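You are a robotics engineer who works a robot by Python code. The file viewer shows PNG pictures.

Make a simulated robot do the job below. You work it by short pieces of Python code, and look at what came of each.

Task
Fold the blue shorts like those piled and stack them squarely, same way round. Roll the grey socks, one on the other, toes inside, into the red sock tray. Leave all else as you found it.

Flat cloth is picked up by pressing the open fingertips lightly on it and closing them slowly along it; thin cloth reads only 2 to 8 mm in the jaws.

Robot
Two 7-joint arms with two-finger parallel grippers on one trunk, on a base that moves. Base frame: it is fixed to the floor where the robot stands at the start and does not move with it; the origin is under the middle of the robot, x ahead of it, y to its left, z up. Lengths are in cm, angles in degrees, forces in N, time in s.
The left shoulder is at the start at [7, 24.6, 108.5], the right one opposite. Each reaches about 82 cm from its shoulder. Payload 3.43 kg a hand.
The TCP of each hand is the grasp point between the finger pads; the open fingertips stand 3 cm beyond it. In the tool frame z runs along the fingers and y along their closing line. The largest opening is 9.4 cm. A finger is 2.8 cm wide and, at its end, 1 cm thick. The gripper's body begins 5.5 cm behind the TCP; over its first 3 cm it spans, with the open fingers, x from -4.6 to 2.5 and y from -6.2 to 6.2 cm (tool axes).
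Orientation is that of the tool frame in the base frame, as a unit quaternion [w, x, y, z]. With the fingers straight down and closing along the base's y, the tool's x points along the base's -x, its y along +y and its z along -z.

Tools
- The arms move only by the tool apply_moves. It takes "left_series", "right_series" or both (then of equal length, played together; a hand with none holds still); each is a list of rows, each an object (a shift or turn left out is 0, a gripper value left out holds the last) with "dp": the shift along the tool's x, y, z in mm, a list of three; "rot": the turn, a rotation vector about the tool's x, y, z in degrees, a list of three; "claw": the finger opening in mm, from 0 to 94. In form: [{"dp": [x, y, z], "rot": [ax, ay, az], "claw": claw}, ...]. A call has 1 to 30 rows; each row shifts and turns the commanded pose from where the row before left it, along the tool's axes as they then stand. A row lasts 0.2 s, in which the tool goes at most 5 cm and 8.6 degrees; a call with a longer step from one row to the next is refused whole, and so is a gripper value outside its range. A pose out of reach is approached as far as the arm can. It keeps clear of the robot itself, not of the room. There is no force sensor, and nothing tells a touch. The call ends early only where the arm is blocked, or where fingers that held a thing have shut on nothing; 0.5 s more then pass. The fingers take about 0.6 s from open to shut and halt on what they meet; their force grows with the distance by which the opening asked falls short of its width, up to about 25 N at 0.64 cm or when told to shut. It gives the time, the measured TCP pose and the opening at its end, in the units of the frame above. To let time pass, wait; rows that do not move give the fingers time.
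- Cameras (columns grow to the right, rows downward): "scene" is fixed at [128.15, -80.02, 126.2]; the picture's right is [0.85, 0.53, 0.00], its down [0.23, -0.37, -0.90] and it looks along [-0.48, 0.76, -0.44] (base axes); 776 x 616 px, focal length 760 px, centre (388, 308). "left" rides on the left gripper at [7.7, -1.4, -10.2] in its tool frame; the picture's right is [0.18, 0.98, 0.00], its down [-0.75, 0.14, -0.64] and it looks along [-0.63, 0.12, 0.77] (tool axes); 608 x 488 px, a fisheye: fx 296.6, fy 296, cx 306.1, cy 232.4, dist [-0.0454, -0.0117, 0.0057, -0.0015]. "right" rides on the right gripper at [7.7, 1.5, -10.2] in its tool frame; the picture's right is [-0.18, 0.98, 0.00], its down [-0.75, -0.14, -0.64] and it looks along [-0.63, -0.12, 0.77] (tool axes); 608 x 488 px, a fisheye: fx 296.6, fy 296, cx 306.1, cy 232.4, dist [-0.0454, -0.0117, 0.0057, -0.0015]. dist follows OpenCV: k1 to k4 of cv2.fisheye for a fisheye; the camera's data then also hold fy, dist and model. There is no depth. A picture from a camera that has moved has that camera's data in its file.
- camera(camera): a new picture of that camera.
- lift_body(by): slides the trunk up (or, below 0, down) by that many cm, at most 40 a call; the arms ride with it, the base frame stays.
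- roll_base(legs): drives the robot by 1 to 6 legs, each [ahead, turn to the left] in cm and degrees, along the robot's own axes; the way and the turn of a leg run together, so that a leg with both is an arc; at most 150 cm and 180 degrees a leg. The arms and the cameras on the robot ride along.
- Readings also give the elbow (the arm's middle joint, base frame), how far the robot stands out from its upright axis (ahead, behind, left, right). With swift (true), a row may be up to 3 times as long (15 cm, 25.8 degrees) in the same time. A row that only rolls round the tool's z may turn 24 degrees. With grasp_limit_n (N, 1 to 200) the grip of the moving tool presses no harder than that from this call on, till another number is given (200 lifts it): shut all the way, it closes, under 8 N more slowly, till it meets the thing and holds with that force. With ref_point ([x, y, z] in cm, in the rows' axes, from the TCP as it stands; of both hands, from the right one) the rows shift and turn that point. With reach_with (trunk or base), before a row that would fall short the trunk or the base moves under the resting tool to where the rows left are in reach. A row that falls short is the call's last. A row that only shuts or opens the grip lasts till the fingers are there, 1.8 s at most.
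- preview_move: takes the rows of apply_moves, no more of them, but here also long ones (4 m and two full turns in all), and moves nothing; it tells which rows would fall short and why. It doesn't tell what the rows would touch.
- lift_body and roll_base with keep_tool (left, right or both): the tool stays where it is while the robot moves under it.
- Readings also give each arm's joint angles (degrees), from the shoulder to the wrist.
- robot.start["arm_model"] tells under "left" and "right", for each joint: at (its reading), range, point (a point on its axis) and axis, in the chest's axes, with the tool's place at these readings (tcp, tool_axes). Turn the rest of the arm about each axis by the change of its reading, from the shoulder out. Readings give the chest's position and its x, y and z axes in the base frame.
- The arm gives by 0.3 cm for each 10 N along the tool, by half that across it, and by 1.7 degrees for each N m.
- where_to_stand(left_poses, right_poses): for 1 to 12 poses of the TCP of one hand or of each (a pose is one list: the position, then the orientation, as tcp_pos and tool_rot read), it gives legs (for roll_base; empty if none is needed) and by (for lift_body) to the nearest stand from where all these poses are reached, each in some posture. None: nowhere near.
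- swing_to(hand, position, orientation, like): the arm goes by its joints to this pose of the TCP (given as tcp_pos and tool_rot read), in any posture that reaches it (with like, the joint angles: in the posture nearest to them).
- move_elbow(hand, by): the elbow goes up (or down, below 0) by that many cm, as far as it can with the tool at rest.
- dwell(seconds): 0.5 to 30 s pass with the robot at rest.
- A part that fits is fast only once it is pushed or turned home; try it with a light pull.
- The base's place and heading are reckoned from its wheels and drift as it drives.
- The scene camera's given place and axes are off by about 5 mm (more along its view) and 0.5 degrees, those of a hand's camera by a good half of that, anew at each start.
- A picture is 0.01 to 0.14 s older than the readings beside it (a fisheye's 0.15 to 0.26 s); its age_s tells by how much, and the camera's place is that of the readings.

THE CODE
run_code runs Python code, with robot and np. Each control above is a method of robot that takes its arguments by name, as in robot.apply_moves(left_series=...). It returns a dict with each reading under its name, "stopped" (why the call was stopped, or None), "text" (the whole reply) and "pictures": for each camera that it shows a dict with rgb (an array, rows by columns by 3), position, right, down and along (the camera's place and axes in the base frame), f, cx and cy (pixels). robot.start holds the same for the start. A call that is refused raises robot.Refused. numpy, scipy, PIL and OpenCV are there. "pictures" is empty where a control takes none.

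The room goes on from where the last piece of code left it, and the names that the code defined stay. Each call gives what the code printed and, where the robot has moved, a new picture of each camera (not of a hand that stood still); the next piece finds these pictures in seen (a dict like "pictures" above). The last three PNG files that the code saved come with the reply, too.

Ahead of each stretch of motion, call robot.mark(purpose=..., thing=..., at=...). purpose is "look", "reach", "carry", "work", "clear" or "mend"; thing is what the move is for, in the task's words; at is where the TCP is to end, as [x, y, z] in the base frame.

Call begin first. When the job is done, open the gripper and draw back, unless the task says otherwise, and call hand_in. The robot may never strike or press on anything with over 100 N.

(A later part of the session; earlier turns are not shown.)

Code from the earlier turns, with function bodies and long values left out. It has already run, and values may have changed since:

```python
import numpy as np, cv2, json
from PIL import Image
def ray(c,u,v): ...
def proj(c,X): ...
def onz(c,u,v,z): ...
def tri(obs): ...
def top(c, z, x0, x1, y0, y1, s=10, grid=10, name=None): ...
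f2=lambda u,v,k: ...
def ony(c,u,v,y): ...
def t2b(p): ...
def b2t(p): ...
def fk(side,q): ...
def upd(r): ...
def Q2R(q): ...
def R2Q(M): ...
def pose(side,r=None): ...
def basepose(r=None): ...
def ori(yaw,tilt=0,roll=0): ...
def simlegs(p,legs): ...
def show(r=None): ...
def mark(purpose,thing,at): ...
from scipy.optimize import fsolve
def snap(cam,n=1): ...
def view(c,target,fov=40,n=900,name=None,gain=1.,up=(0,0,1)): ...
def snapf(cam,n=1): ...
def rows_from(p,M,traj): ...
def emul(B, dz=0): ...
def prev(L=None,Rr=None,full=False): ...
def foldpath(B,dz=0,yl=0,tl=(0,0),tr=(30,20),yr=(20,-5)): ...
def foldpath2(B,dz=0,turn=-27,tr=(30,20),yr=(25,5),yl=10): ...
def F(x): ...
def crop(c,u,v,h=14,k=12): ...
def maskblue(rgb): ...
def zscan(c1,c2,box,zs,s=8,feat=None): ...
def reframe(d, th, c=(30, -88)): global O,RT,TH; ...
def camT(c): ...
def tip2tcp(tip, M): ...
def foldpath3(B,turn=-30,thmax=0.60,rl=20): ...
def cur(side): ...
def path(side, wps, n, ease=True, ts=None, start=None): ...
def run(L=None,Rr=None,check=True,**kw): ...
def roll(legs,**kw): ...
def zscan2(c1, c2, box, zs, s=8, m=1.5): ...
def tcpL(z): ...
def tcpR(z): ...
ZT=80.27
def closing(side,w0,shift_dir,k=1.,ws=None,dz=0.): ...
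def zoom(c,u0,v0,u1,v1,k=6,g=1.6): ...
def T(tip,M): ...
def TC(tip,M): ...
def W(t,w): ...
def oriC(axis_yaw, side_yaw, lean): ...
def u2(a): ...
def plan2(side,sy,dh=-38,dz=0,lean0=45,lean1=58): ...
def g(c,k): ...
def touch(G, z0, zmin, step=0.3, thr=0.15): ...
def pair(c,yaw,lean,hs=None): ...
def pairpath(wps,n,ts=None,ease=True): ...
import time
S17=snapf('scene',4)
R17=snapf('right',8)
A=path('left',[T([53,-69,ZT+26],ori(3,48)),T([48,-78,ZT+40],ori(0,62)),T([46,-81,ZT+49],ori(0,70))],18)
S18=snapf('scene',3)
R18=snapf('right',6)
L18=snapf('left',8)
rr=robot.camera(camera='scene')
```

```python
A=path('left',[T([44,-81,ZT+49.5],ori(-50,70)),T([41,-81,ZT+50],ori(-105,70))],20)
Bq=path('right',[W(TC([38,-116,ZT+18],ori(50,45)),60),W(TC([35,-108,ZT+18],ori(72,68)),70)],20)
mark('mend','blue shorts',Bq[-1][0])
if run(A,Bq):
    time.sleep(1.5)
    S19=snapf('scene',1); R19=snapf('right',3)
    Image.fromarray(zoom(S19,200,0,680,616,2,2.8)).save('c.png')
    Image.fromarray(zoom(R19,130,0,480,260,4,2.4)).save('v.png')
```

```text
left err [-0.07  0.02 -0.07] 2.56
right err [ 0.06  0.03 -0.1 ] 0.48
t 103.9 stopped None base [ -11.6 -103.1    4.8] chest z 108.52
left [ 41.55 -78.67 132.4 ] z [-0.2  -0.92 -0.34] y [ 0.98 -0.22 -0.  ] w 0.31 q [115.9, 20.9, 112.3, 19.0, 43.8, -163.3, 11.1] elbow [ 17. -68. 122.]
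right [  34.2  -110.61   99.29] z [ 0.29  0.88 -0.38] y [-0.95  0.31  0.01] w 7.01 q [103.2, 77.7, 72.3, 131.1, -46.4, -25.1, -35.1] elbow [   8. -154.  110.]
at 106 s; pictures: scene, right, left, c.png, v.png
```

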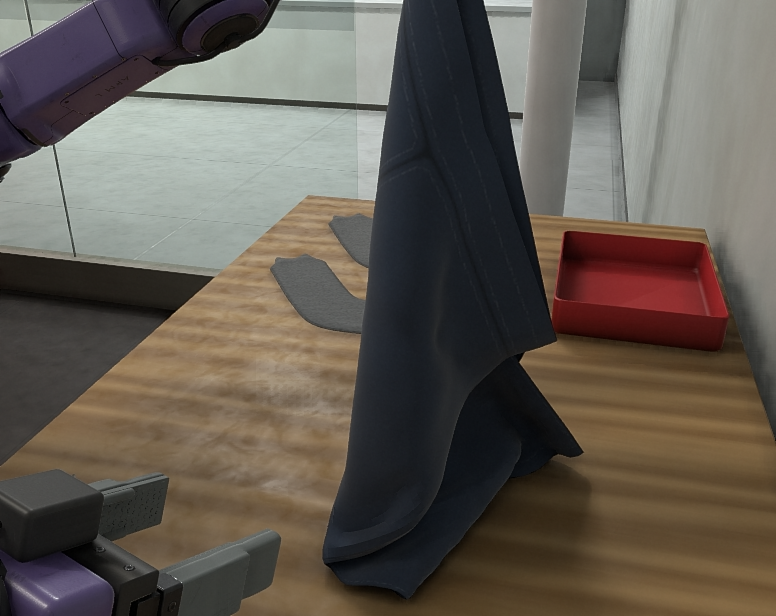

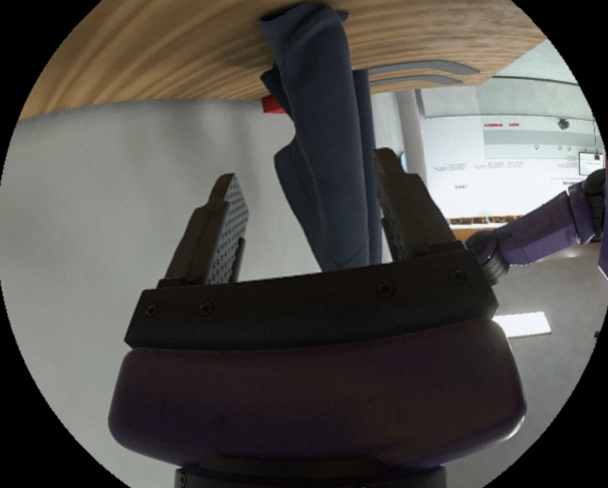

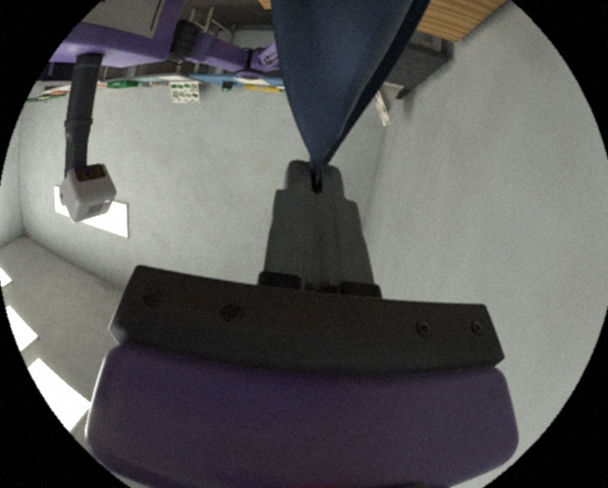

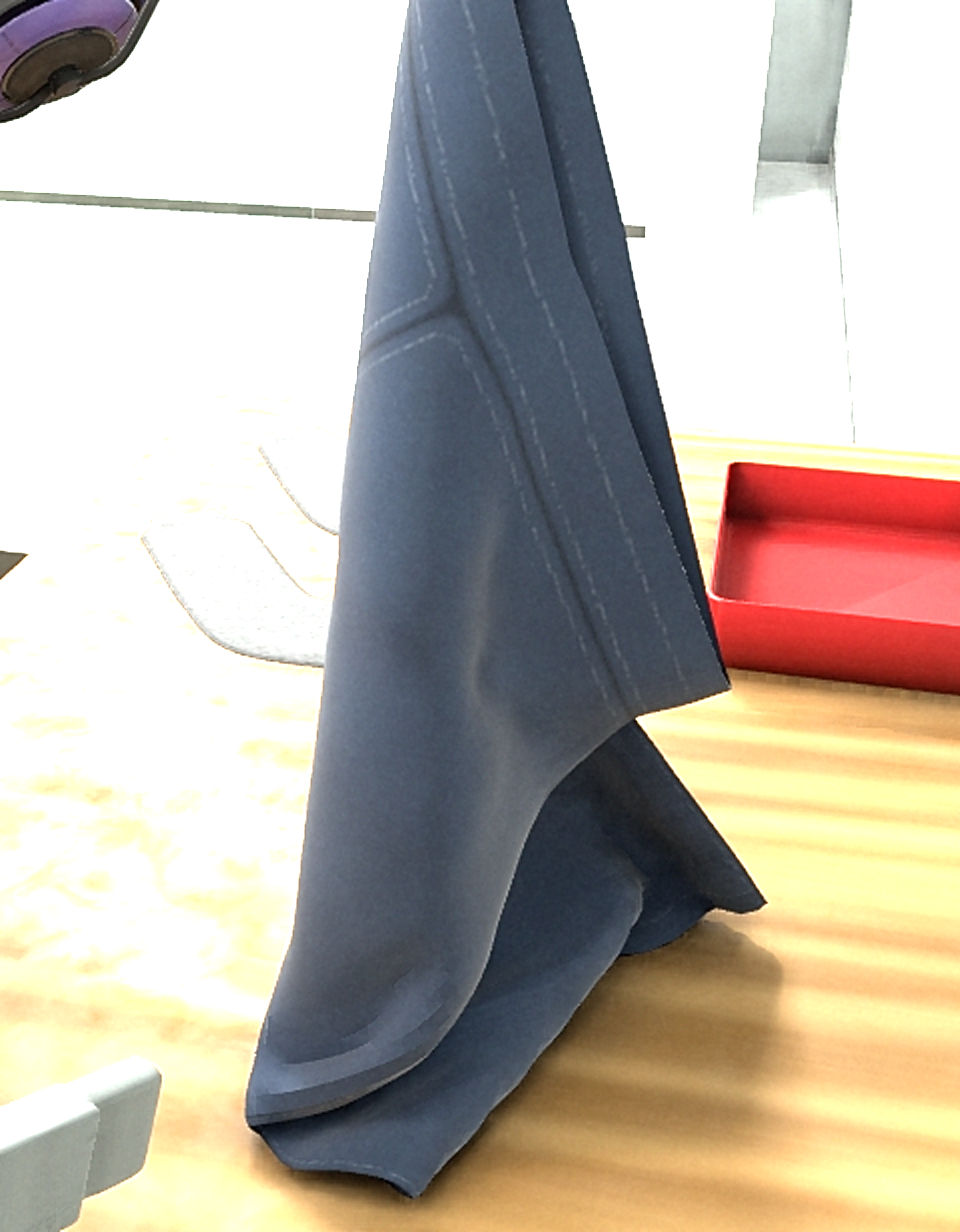

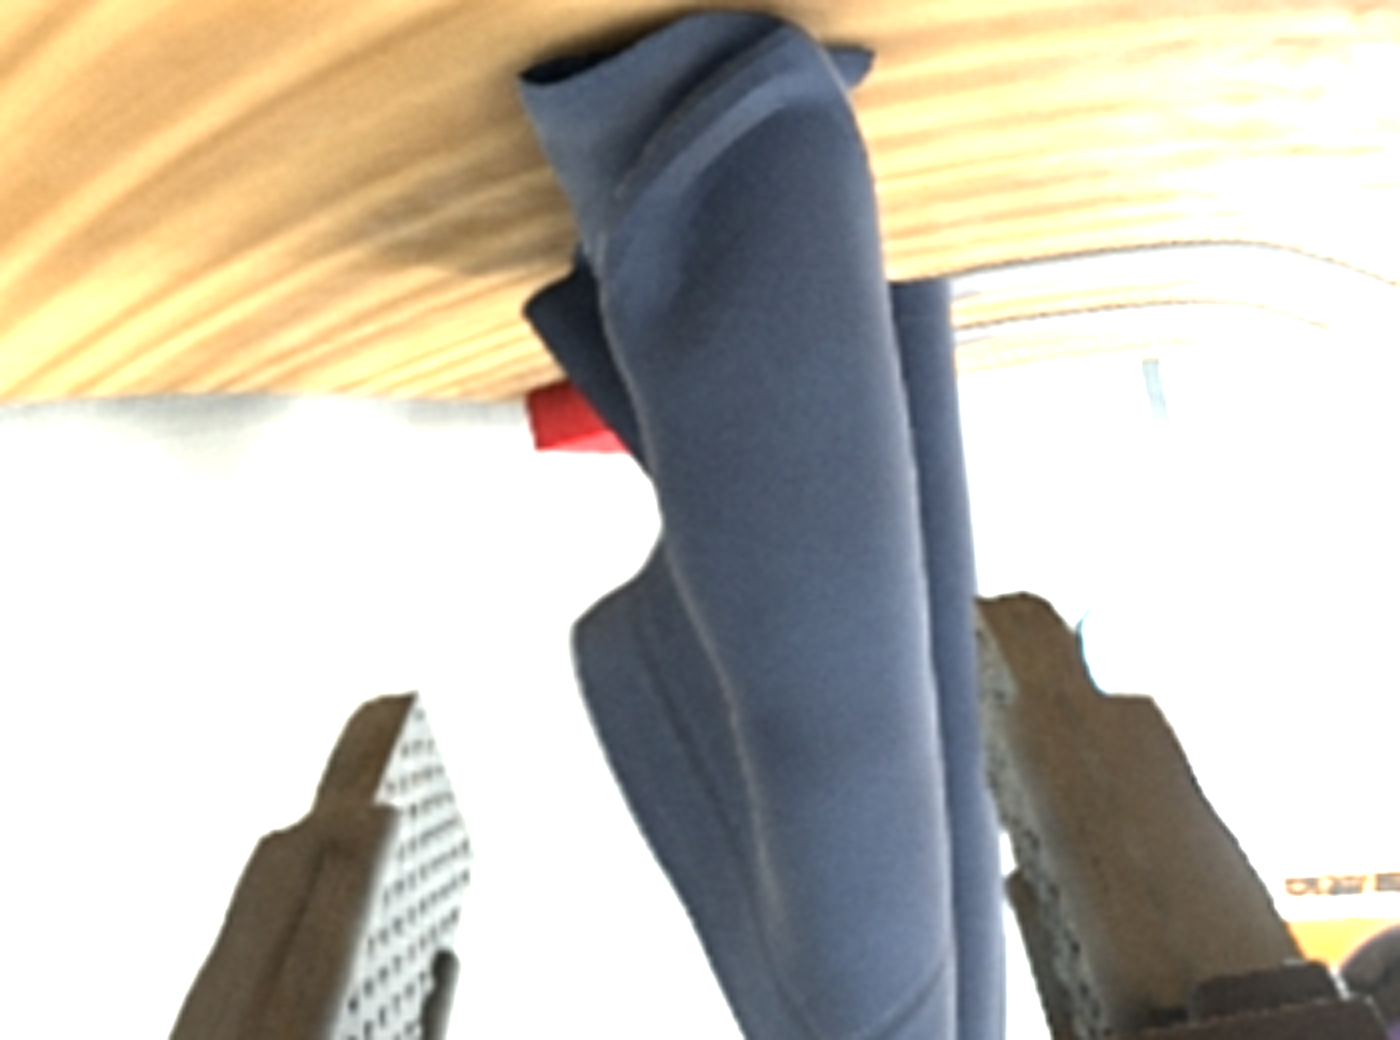

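```python
show()
S19=snapf('scene',1); R19=snapf('right',2); L19=snapf('left',2)
Image.fromarray(np.hstack([zoom(S19,440,230,600,410,5,2.8),zoom(R19,250,110,340,200,10,2.4)])).save('c.png')
Image.fromarray(zoom(L19,240,60,400,220,6,2.4)).save('v.png')
print(S19['position'],R19['position'])
```

```text
t 103.9 stopped None base [ -11.6 -103.1    4.8] chest z 108.52
left [ 41.55 -78.67 132.4 ] z [-0.2  -0.92 -0.34] y [ 0.98 -0.22 -0.  ] w 0.31 q [115.9, 20.9, 112.3, 19.0, 43.8, -163.3, 11.1] elbow [ 17. -68. 122.]
right [  34.2  -110.61   99.29] z [ 0.29  0.88 -0.38] y [-0.95  0.31  0.01] w 7.01 q [103.2, 77.7, 72.3, 131.1, -46.4, -25.1, -35.1] elbow [   8. -154.  110.]
[  51.88185124 -135.91157571  126.2       ] [  29.02610776 -121.79622349   95.97      ]
at 108 s; pictures: c.png, v.png
```

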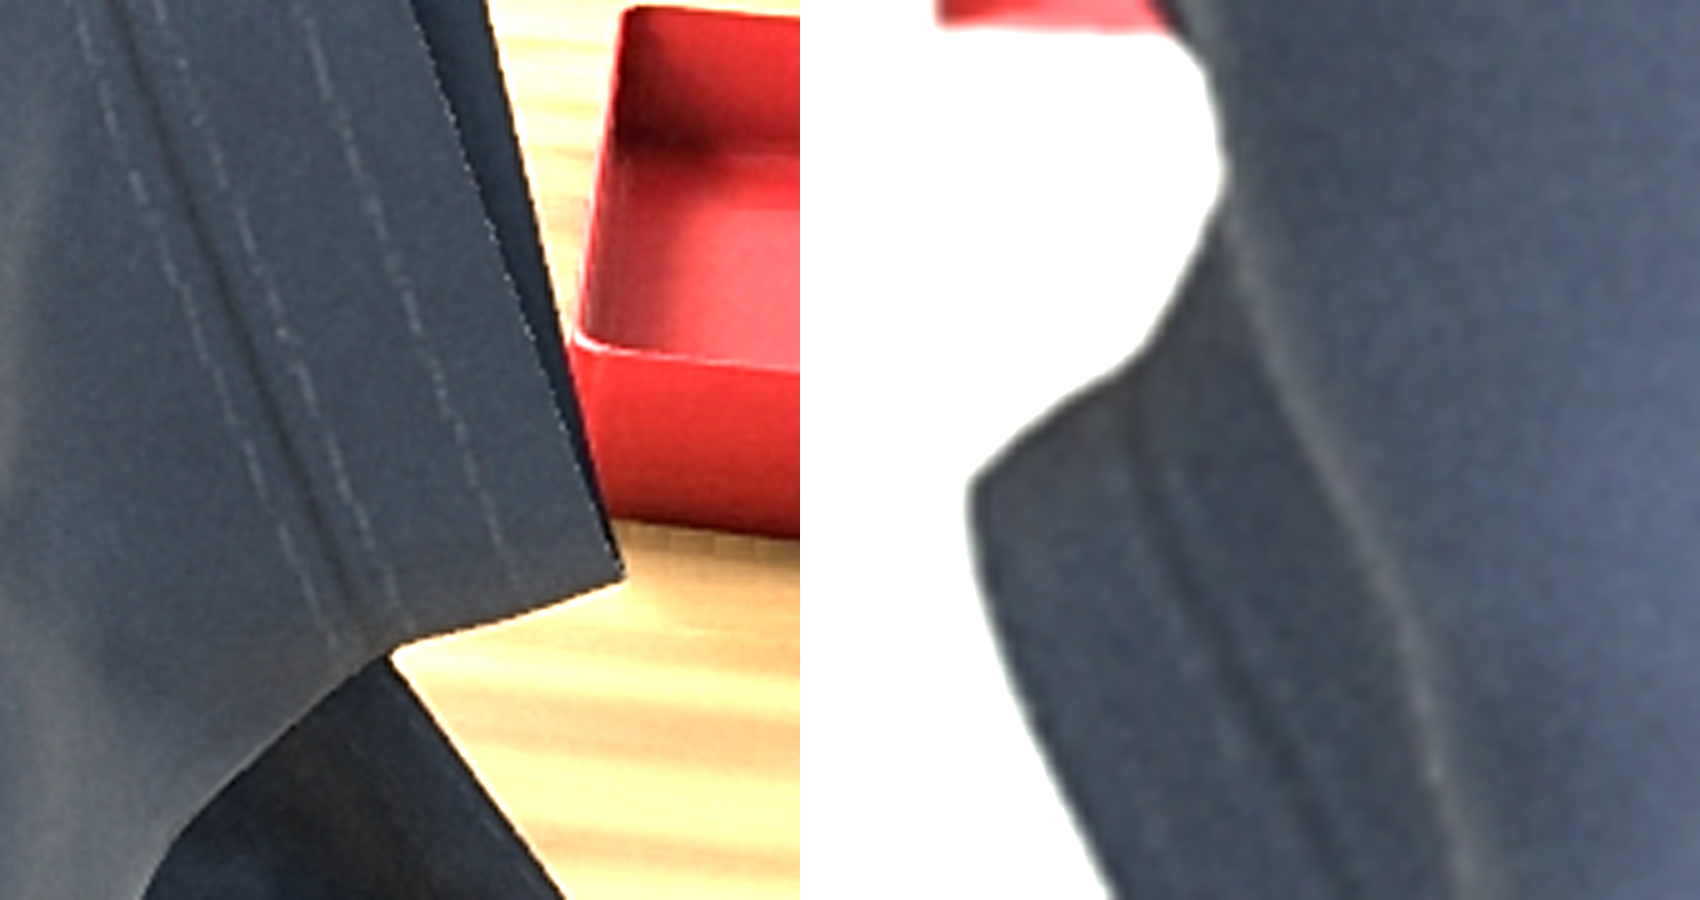

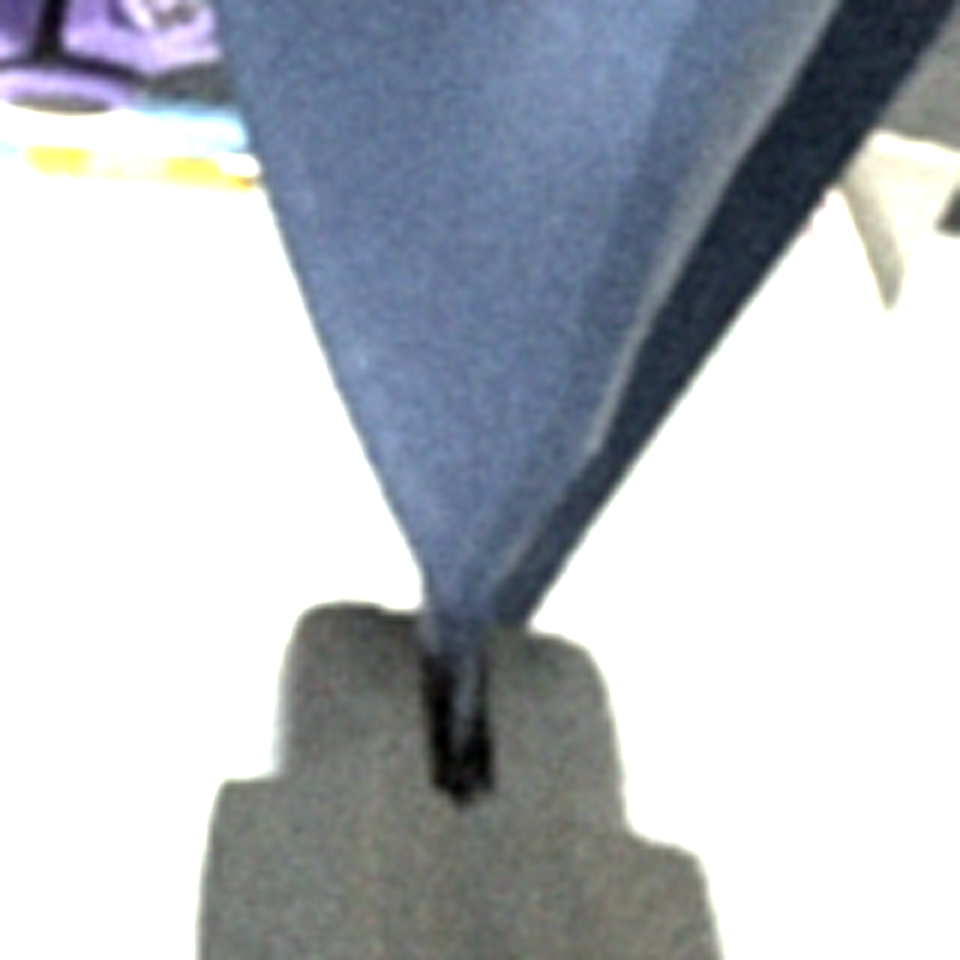

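```python
fs=lambda u,v:(440+(u+.5)/5-.5,230+(v+.5)/5-.5); fr=lambda u,v:(250+(u-800+.5)/10-.5,110+(v+.5)/10-.5)
C1=tri([(S19,*fs(626,576)),(R19,*fr(970,485))]); C2=tri([(S19,*fs(385,652)),(R19,*fr(1135,360))])
print(C1,C2)
C3=tri([(S19,*fs(140,895)),(R19,*fr(1228,170))]); print(C3)
# the band's seam line farther up: nearest point between the scene ray and the right camera's seam rays
best=[]
for (u,v) in [(1150,500),(1210,650),(1280,770),(1350,890)]:
    o=[(tri([(S19,*fs(355-t*235/600,610-t)),(R19,*fr(u,v))])) for t in range(0,900,10)]
    X,e=min(o,key=lambda q:q[1][0]); print(X,e)
```

```text
(array([ 52.17, -81.9 ,  97.24]), array([0.13, 0.13])) (array([ 48.59, -82.71,  95.82]), array([0.11, 0.11]))
(array([ 45.18, -86.39,  93.35]), array([0.23, 0.23]))
[ 48.03 -84.42  97.75] [0.03 0.03]
[ 47.25 -84.96  99.96] [0.01 0.  ]
[ 46.51 -85.06 101.75] [0.01 0.01]
[ 45.77 -85.16 103.51] [0.04 0.04]
at 108 s; pictures: none, as the robot has not moved
```

```python
A=path('left',[T([36,-92,ZT+48],ori(-102,66)),T([34,-101,ZT+39],ori(-102,62)),T([36,-97,ZT+31],ori(-98,60)),T([40,-82,ZT+21],ori(-85,56)),T([43,-69,ZT+16],ori(-68,54))],28)
Bq=path('right',[W(TC([36,-122,ZT+19],ori(80,40)),55),W(TC([38,-126,ZT+19],ori(88,20)),48),W(TC([41,-119,ZT+17],ori(90,12)),44)],28,ts=[0,.25,.55,1])
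mark('mend','blue shorts',A[-1][0])
if run(A,Bq):
    R20=snapf('right',4); S20=snapf('scene',1)
    top(g(R20,1.8),81.,15,70,-130,-55,14,grid=5,name='tr.png')
```

```text
left err [-0.5   0.08 -0.16] 2.37
right err [ 0.02  0.1  -0.1 ] 0.2
t 114.4 stopped None base [ -11.6 -103.1    4.8] chest z 108.51
left [ 41.87 -67.35  98.88] z [ 0.33 -0.74 -0.59] y [ 0.91  0.41 -0.  ] w 0.31 q [85.7, 73.4, 97.7, 88.7, -22.5, -76.8, -43.0] elbow [  2. -50. 108.]
right [  41.02 -119.52  100.1 ] z [ 0.    0.21 -0.98] y [-1.  0. -0.] w 4.62 q [112.8, 53.5, 78.0, 99.6, -36.2, -102.5, -8.3] elbow [  17. -147.  116.]
at 115 s; pictures: scene, right, left, tr.png
```

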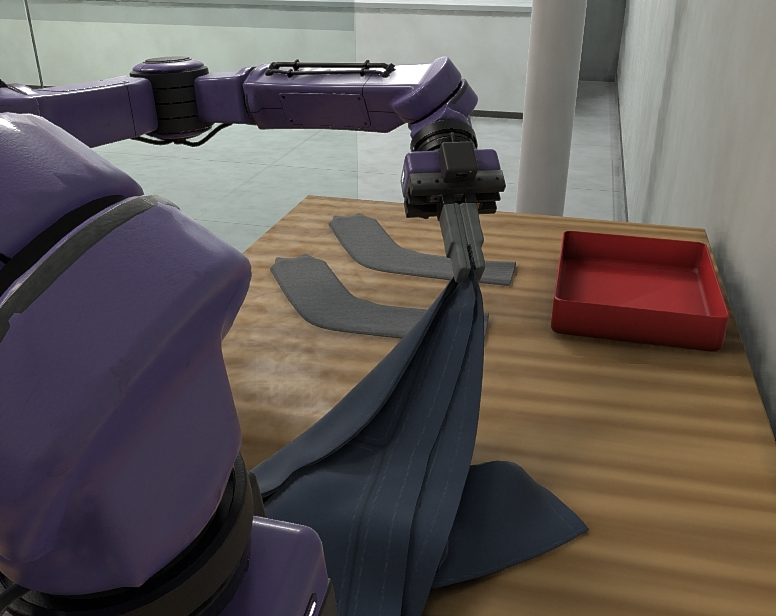

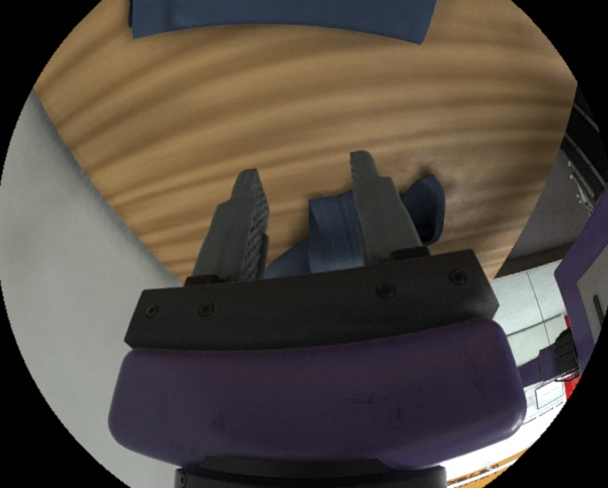

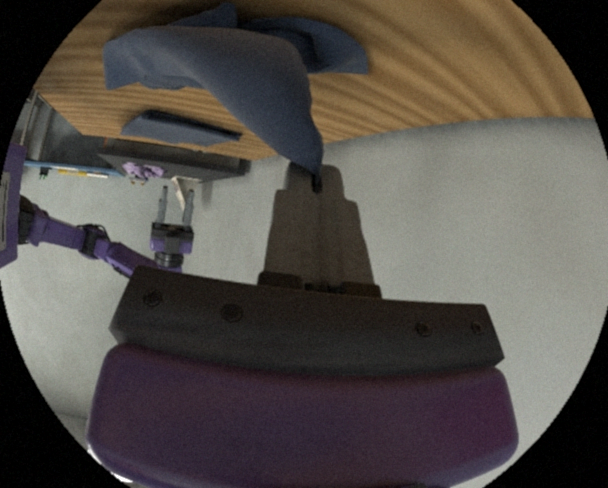

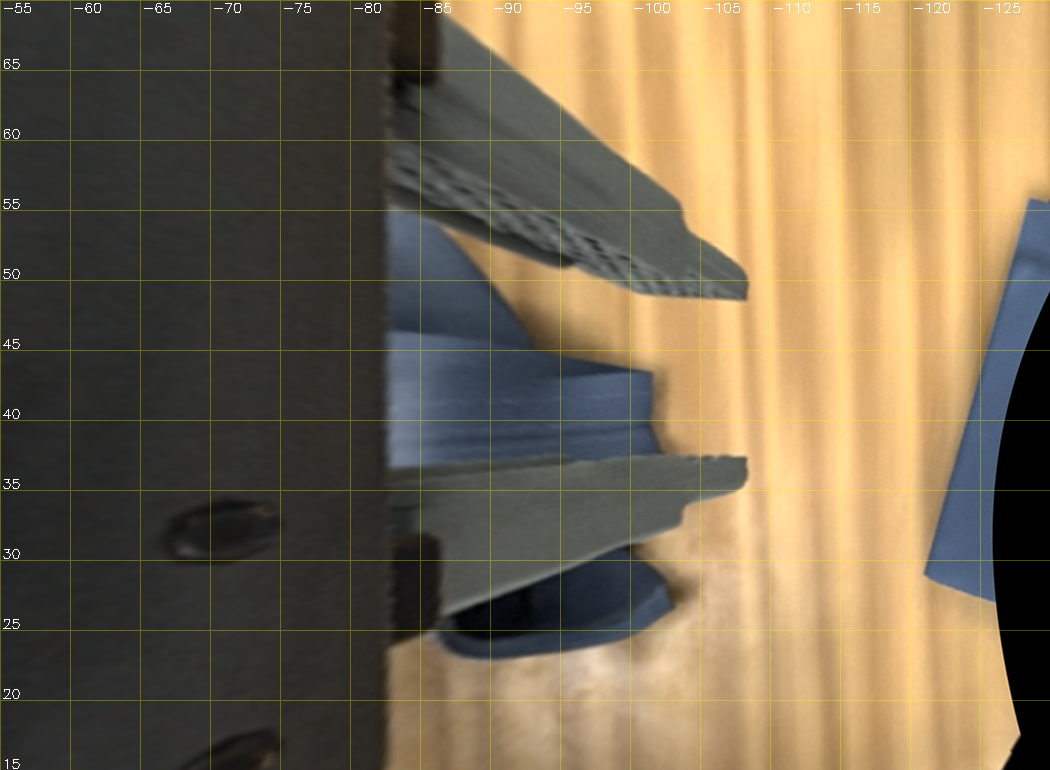

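```python
MR=ori(90)
Bq=path('right',[W(TC([41.8,-106,ZT+11],ori(90,4)),46),W(TC([41.8,-101.5,ZT+5.5],MR),46)],10)
mark('mend','blue shorts',[41.8,-100.5,ZT+3])
run(None,Bq)
R21=snapf('right',4)
top(g(R21,1.8),81.,25,55,-115,-85,25,grid=5,name='tr.png');
```

```text
right err [-0.    0.06 -0.13] 0.17
t 117.2 stopped None base [ -11.6 -103.1    4.8] chest z 108.56
left [ 41.88 -67.38  98.9 ] z [ 0.33 -0.74 -0.59] y [ 0.91  0.41 -0.  ] w 0.31 q [85.7, 73.4, 97.6, 88.7, -22.6, -76.7, -43.0] elbow [  2. -50. 108.]
right [  41.8  -101.44   88.64] z [-0. -0. -1.] y [-1.  0.  0.] w 4.62 q [103.0, 16.3, 71.4, 81.1, -47.3, -93.0, 3.7] elbow [  26. -130.  114.]
at 117 s; pictures: scene, right, tr.png
```

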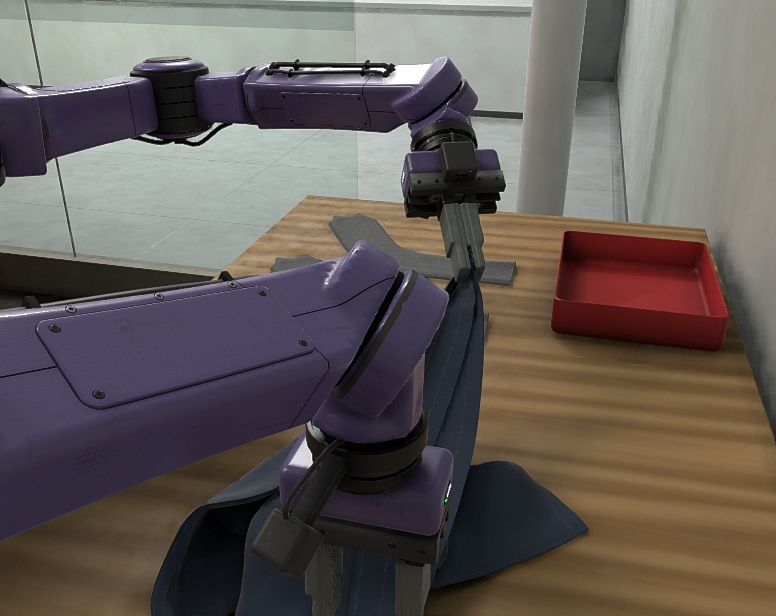

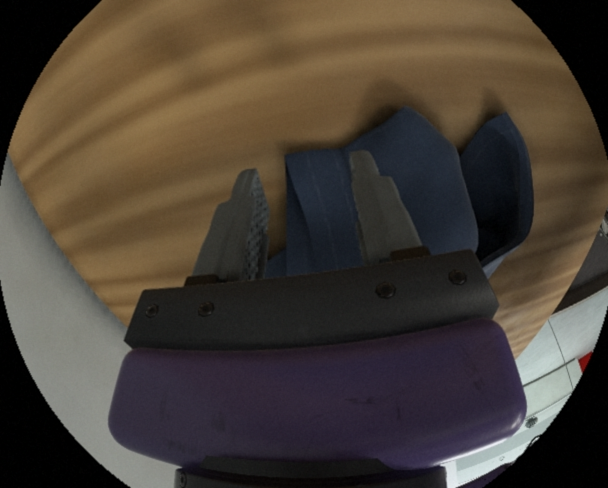

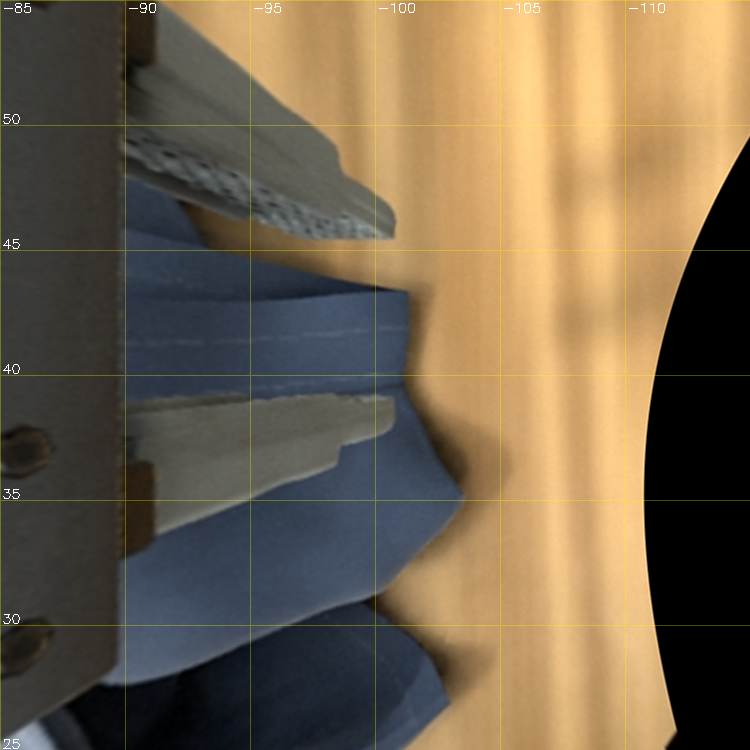

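```python
gR=[42.15,-99.9]
run(None,path('right',[W(T([*gR,ZT-.05],MR),42)],7))
r=run(None,closing('right',42,[0,0,0],ws=[36,30,24,18,12,0,0]),check=False)
run(None,path('right',[TC([42.5,-101,ZT+8],MR)],6))
R22=snapf('right',3)
Image.fromarray(zoom(R22,200,60,460,260,5,2.4)).save('c.png')
```

```text
right err [-0.06 -0.    0.15] 0.23
t 118.9 stopped None base [ -11.6 -103.1    4.8] chest z 108.5
left [ 41.82 -67.41  98.95] z [ 0.33 -0.74 -0.59] y [ 0.91  0.41 -0.  ] w 0.31 q [85.8, 73.4, 97.7, 88.7, -22.6, -76.8, -43.0] elbow [  2. -50. 108.]
right [ 42.09 -99.9   83.37] z [-0.  0. -1.] y [-1. -0.  0.] w 4.3 q [97.0, 12.5, 70.2, 76.4, -52.6, -88.0, 1.3] elbow [  26. -128.  111.]
right err [-0.11  0.07  0.19] 0.53
t 121.7 stopped None base [ -11.6 -103.1    4.8] chest z 108.49
left [ 41.8  -67.4   98.94] z [ 0.33 -0.74 -0.59] y [ 0.91  0.41 -0.  ] w 0.31 q [85.8, 73.4, 97.7, 88.7, -22.6, -76.8, -43.0] elbow [  2. -50. 108.]
right [ 42.04 -99.83  83.41] z [ 0.    0.01 -1.  ] y [-1.  0. -0.] w 0.56 q [97.2, 12.6, 70.0, 76.8, -52.9, -87.3, 1.6] elbow [  26. -128.  111.]
right err [-0.08  0.04 -0.1 ] 0.27
t 123.4 stopped None base [ -11.6 -103.1    4.8] chest z 108.47
left [ 41.87 -67.38  98.91] z [ 0.33 -0.74 -0.59] y [ 0.91  0.41 -0.  ] w 0.31 q [85.8, 73.4, 97.7, 88.7, -22.6, -76.8, -42.9] elbow [  2. -50. 108.]
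right [  42.42 -100.96   91.17] z [ 0.  0. -1.] y [-1.  0. -0.] w 0.49 q [104.9, 15.4, 72.7, 78.8, -44.0, -95.9, 3.6] elbow [  26. -130.  115.]
at 123 s; pictures: scene, right, c.png
```

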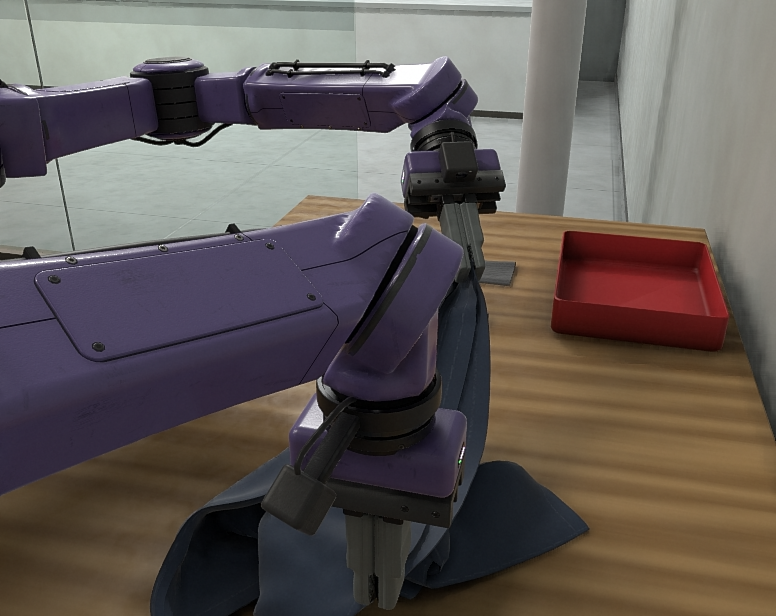

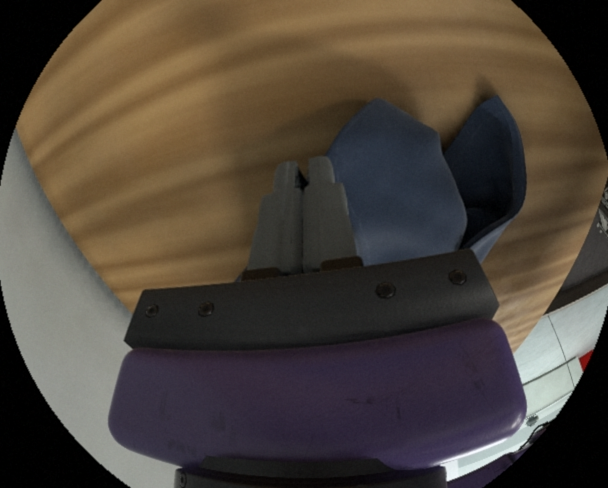

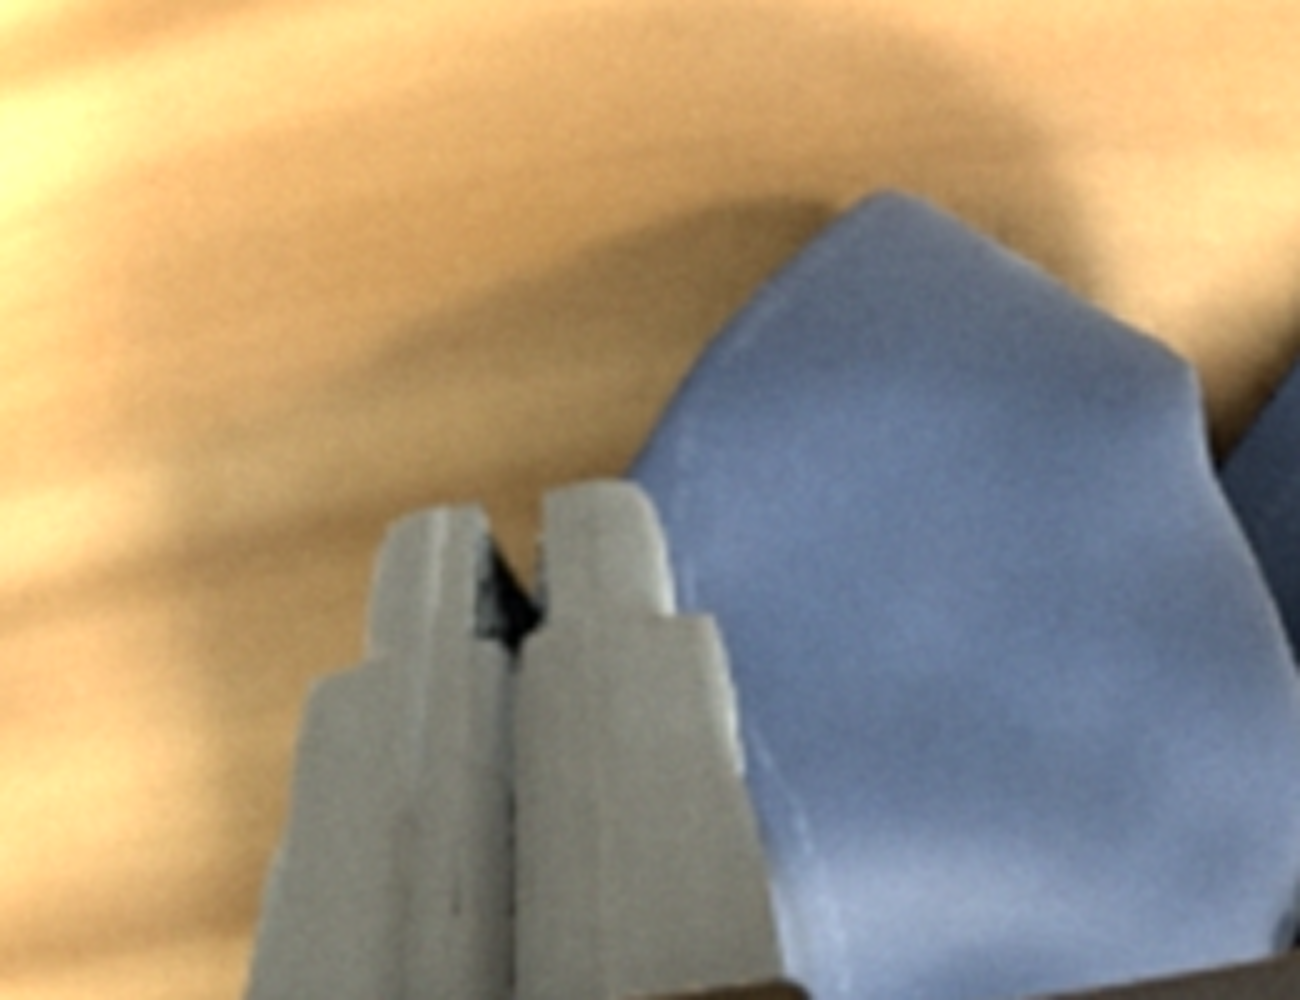

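```python
def wb(a,z,sep=33.5,bc=-88.,yl=-60,tl=65,lr=35):
    return T([a,bc+sep/2,ZT+z],ori(yl,tl)),TC([a,bc-sep/2,ZT+z-.5],oriC(0,90,lr))
ws=[wb(43,22,32.5,-86,-66,56,8),wb(43,38,33,-87,-62,62,25),wb(42,53,33.5,-88,-55,70,40)]
A=path('left',[w[0] for w in ws],24,ts=[0,.25,.62,1]); Bq=path('right',[w[1] for w in ws],24,ts=[0,.25,.62,1])
mark('mend','blue shorts',A[-1][0])
run(A,Bq)
```

```text
left err [-0.34 -0.04 -0.18] 2.39
right err [ 0.04  0.03 -0.15] 0.32
t 128.8 stopped None base [ -11.6 -103.1    4.8] chest z 108.5
left [ 40.28 -69.33 135.29] z [ 0.57 -0.75 -0.34] y [0.79 0.61 0.  ] w 0.31 q [120.0, 59.2, 107.2, 71.8, -21.2, -89.8, -2.0] elbow [  6. -53. 118.]
right [  40.11 -104.72  134.92] z [ 0.64  0.   -0.77] y [-0.77 -0.   -0.64] w 0.47 q [144.9, 14.3, 85.0, 65.3, -37.0, -120.1, 5.1] elbow [  14. -130.  132.]
at 129 s; pictures: scene, right, left
```

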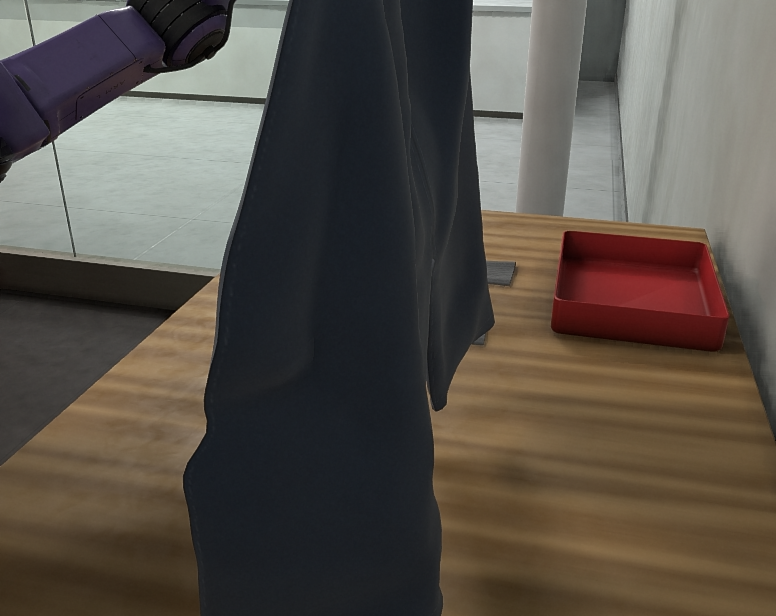

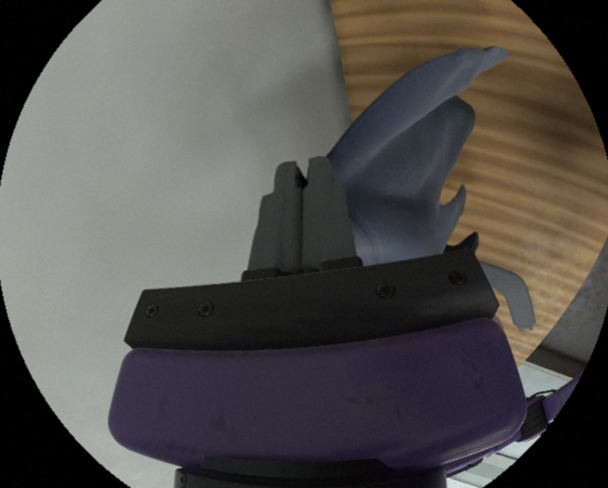

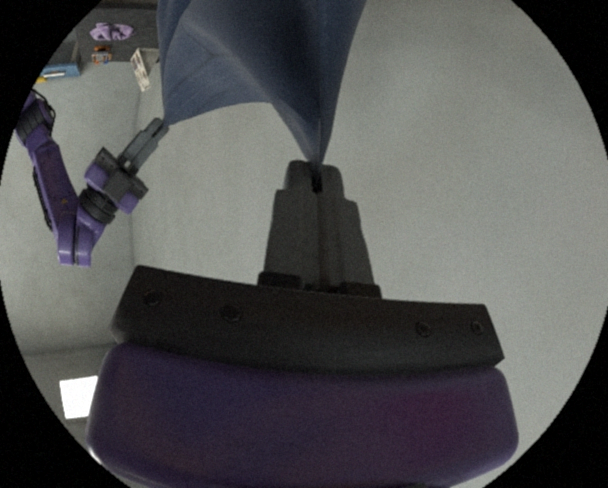

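```python
ws=[wb(37,53,36,-88,8,68,30)]
A=path('left',[w[0] for w in ws],14); Bq=path('right',[w[1] for w in ws],14)
mark('mend','blue shorts',A[-1][0])
if run(A,Bq):
    time.sleep(1)
    S23=snapf('scene',1); Image.fromarray(zoom(S23,100,0,600,616,2,3)).save('c.png')
```

```text
left err [-0.39 -0.3  -0.09] 2.28
right err [ 0.05  0.17 -0.16] 0.16
t 132.4 stopped None base [ -11.6 -103.1    4.8] chest z 108.5
left [ 34.31 -70.62 135.46] z [ 0.91  0.17 -0.38] y [-0.18  0.98 -0.  ] w 0.33 q [144.3, 62.0, 90.9, 107.9, -71.1, -102.9, 81.2] elbow [  1. -53. 122.]
right [  35.55 -105.83  135.21] z [ 0.5   0.   -0.87] y [-0.87  0.   -0.5 ] w 0.47 q [150.4, 14.7, 81.0, 64.5, -17.4, -130.0, 11.0] elbow [  12. -130.  133.]
at 133 s; pictures: scene, right, left, c.png
```

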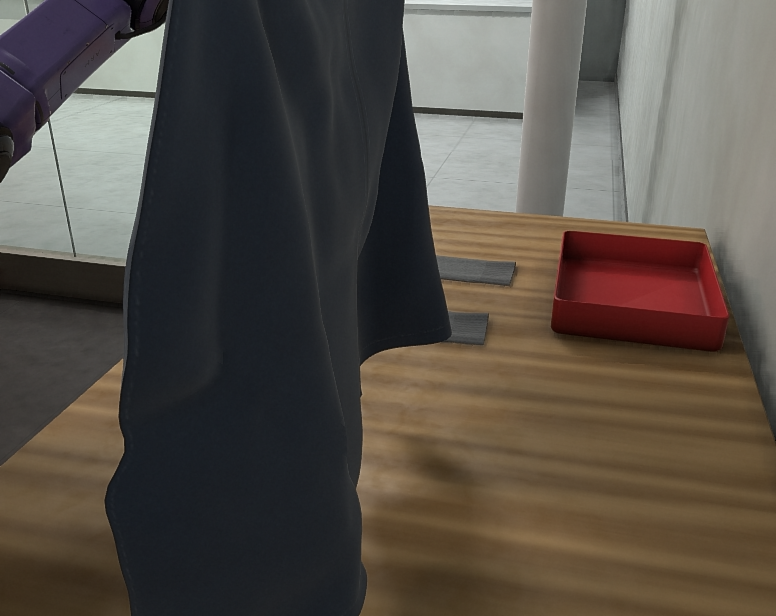

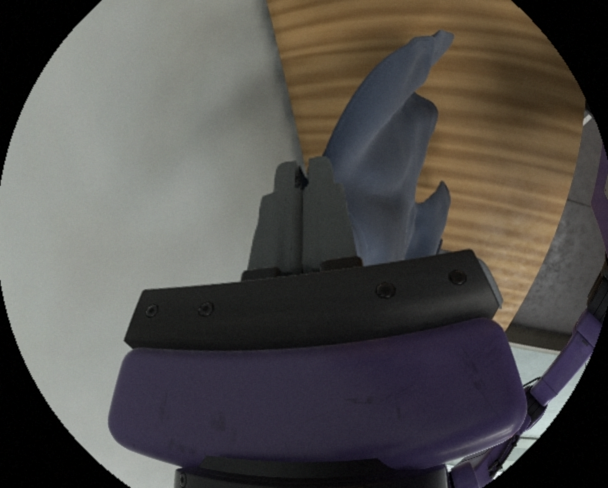

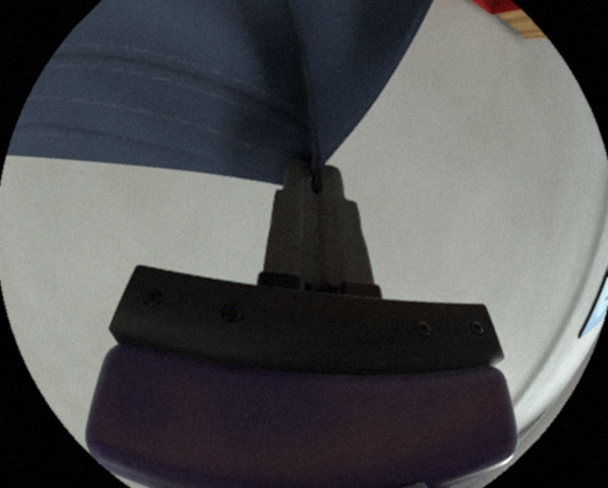

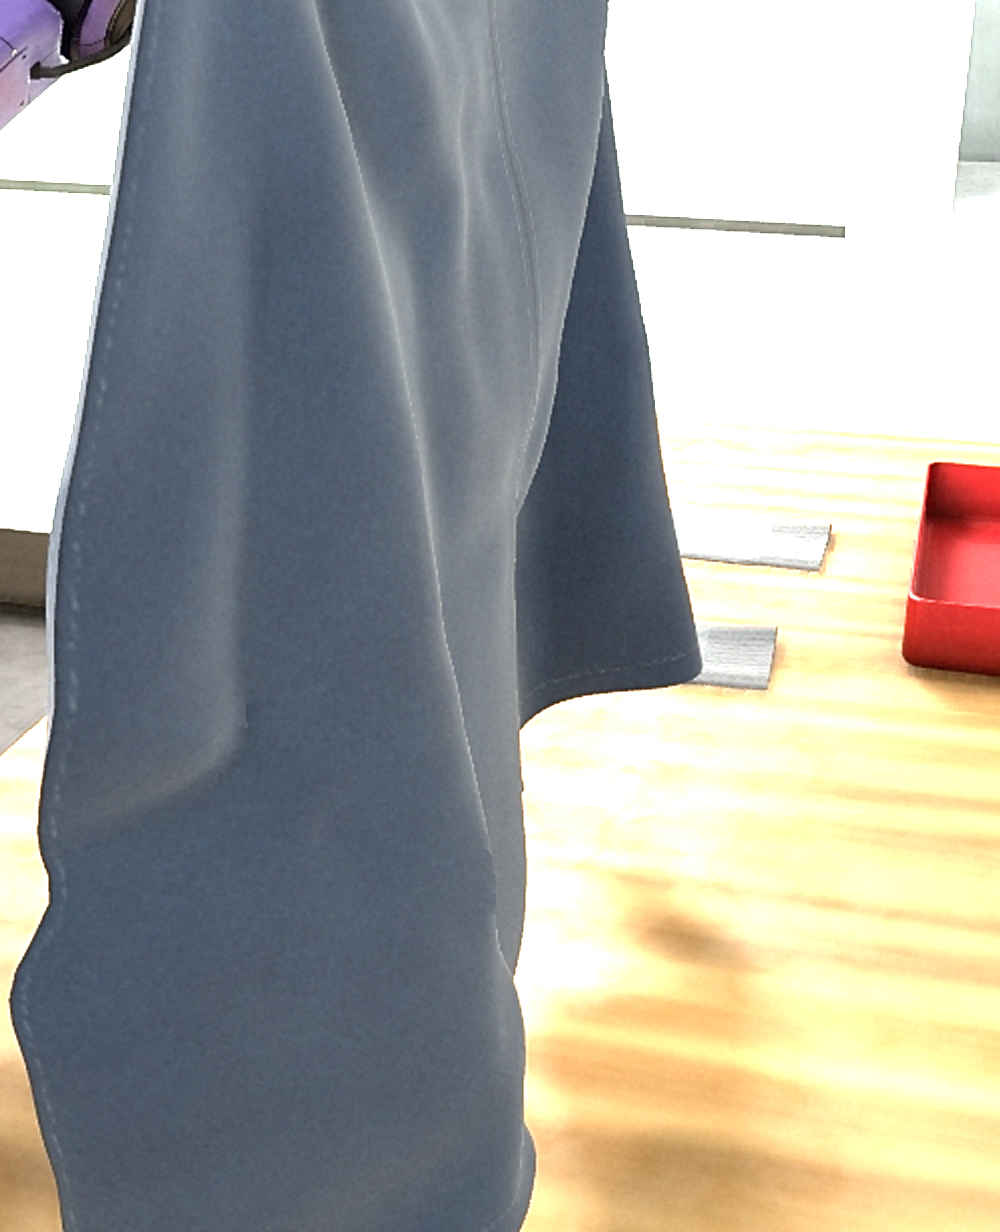

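```python
p0=basepose(); goal=np.array([-50,-76,0.])
def F(x): return simlegs(p0,[[-10,x[0]],[x[1],0],[-10,x[2]]])-goal
x=fsolve(F,[-50,-30,45]); legs=[[-10,round(x[0],1)],[round(x[1],1),0],[-10,round(x[2],1)]]; print(legs)
mark('mend','blue shorts',[-1,-48,135])
roll(legs)
```

```text
[[-10, np.float64(-49.4)], [np.float64(-28.6), 0], [-10, np.float64(44.7)]]
t 140.2 stopped None base [-50.  -75.8  -0.6] chest z 108.46
left [ -0.99 -47.43 135.47] z [ 0.92  0.08 -0.38] y [-0.09  1.   -0.  ] w 0.33 q [144.5, 61.8, 90.6, 107.7, -71.1, -102.9, 81.4] elbow [-33. -27. 122.]
right [ -3.2  -82.64 135.28] z [ 0.5  -0.04 -0.87] y [-0.86  0.08 -0.5 ] w 0.45 q [149.6, 14.9, 82.4, 64.4, -17.7, -131.2, 12.0] elbow [ -28. -105.  133.]
at 140 s; pictures: scene, right, left
```

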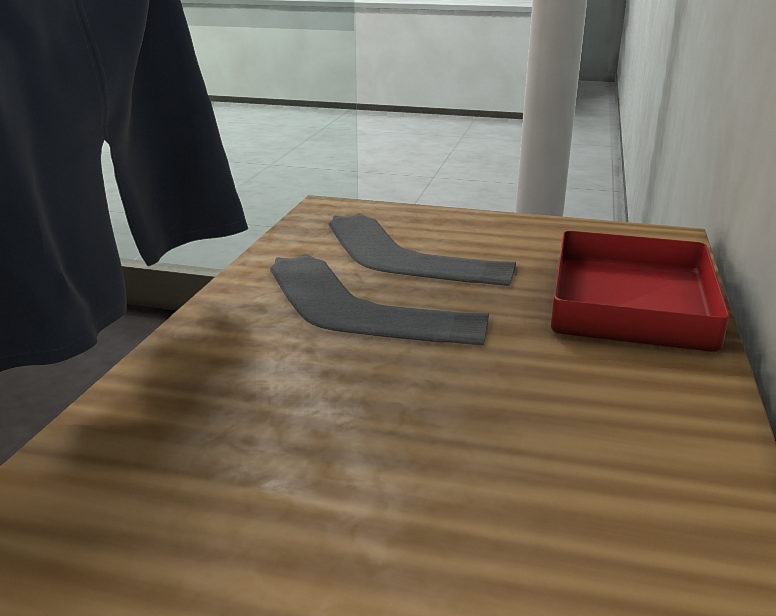

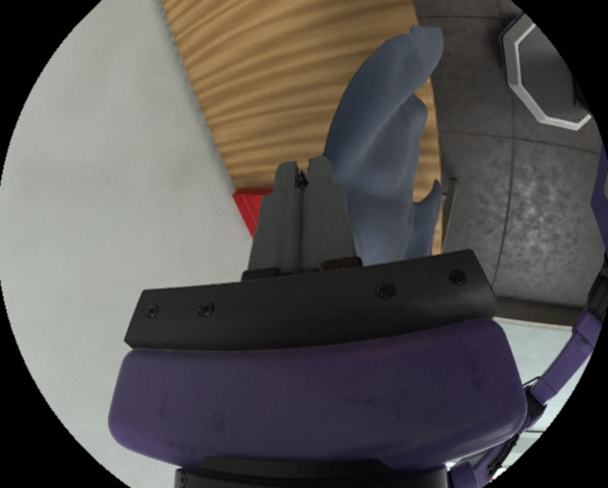

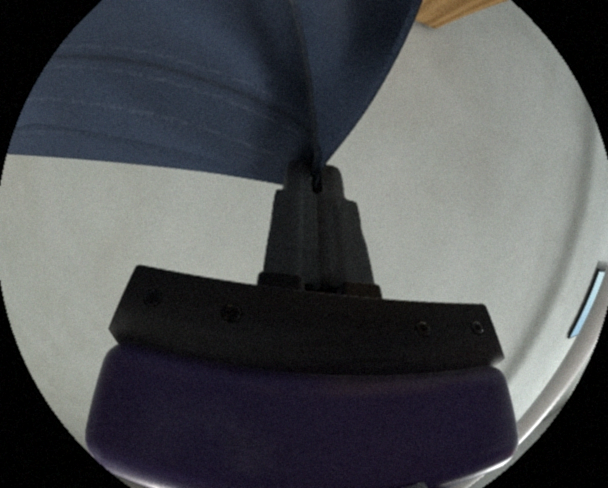

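```python
R24=snap('right',2)
top(g(R24,1.4),80.2,-10,80,-130,5,8,grid=10,name='tr.png');
```

```text
at 143 s; pictures: tr.png
```

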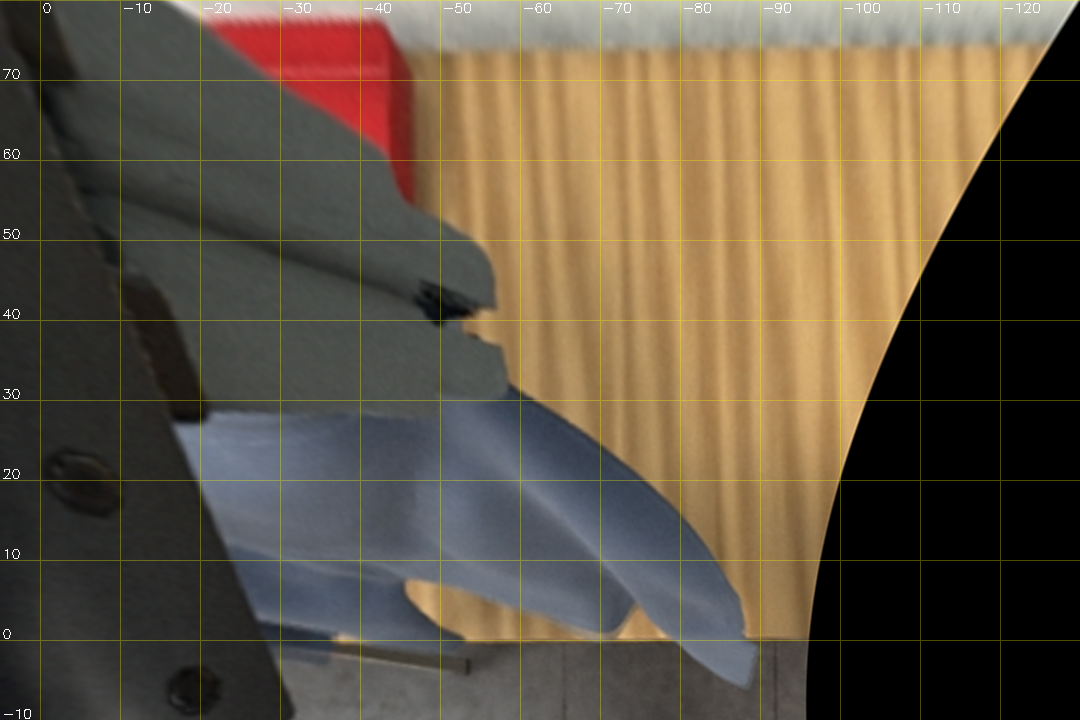

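```python
ws=[wb(-6,48,35.3,-82,8,62,26),wb(-6.5,34,35.3,-90.5,8,52,18),wb(-5,21,35.3,-91,6,46,15),wb(5,12,35.3,-91,4,42,22),wb(20,6.5,35.3,-91,2,37,32)]
ts=[0,.24,.44,.61,.79,1]
A=path('left',[w[0] for w in ws],30,ts=ts); Bq=path('right',[w[1] for w in ws],30,ts=ts)
mark('mend','blue shorts',A[-1][0])
run(A,Bq)
```

```text
left err [-0.07 -0.09 -0.02] 0.24
right err [-0.06 -0.06  0.03] 0.34
t 149.5 stopped None base [-50.  -75.8  -0.6] chest z 108.43
left [ 19.12 -73.47  89.9 ] z [ 0.6   0.02 -0.8 ] y [-0.04  1.    0.  ] w 0.31 q [100.3, 9.7, 67.8, 67.2, -89.5, -68.7, 89.8] elbow [-14. -49. 112.]
right [  18.35 -108.71   88.84] z [ 0.53  0.   -0.85] y [-0.85 -0.   -0.53] w 0.45 q [99.0, 49.4, 70.8, 78.1, -83.1, -59.6, -40.5] elbow [ -23. -121.  111.]
at 150 s; pictures: scene, right, left
```

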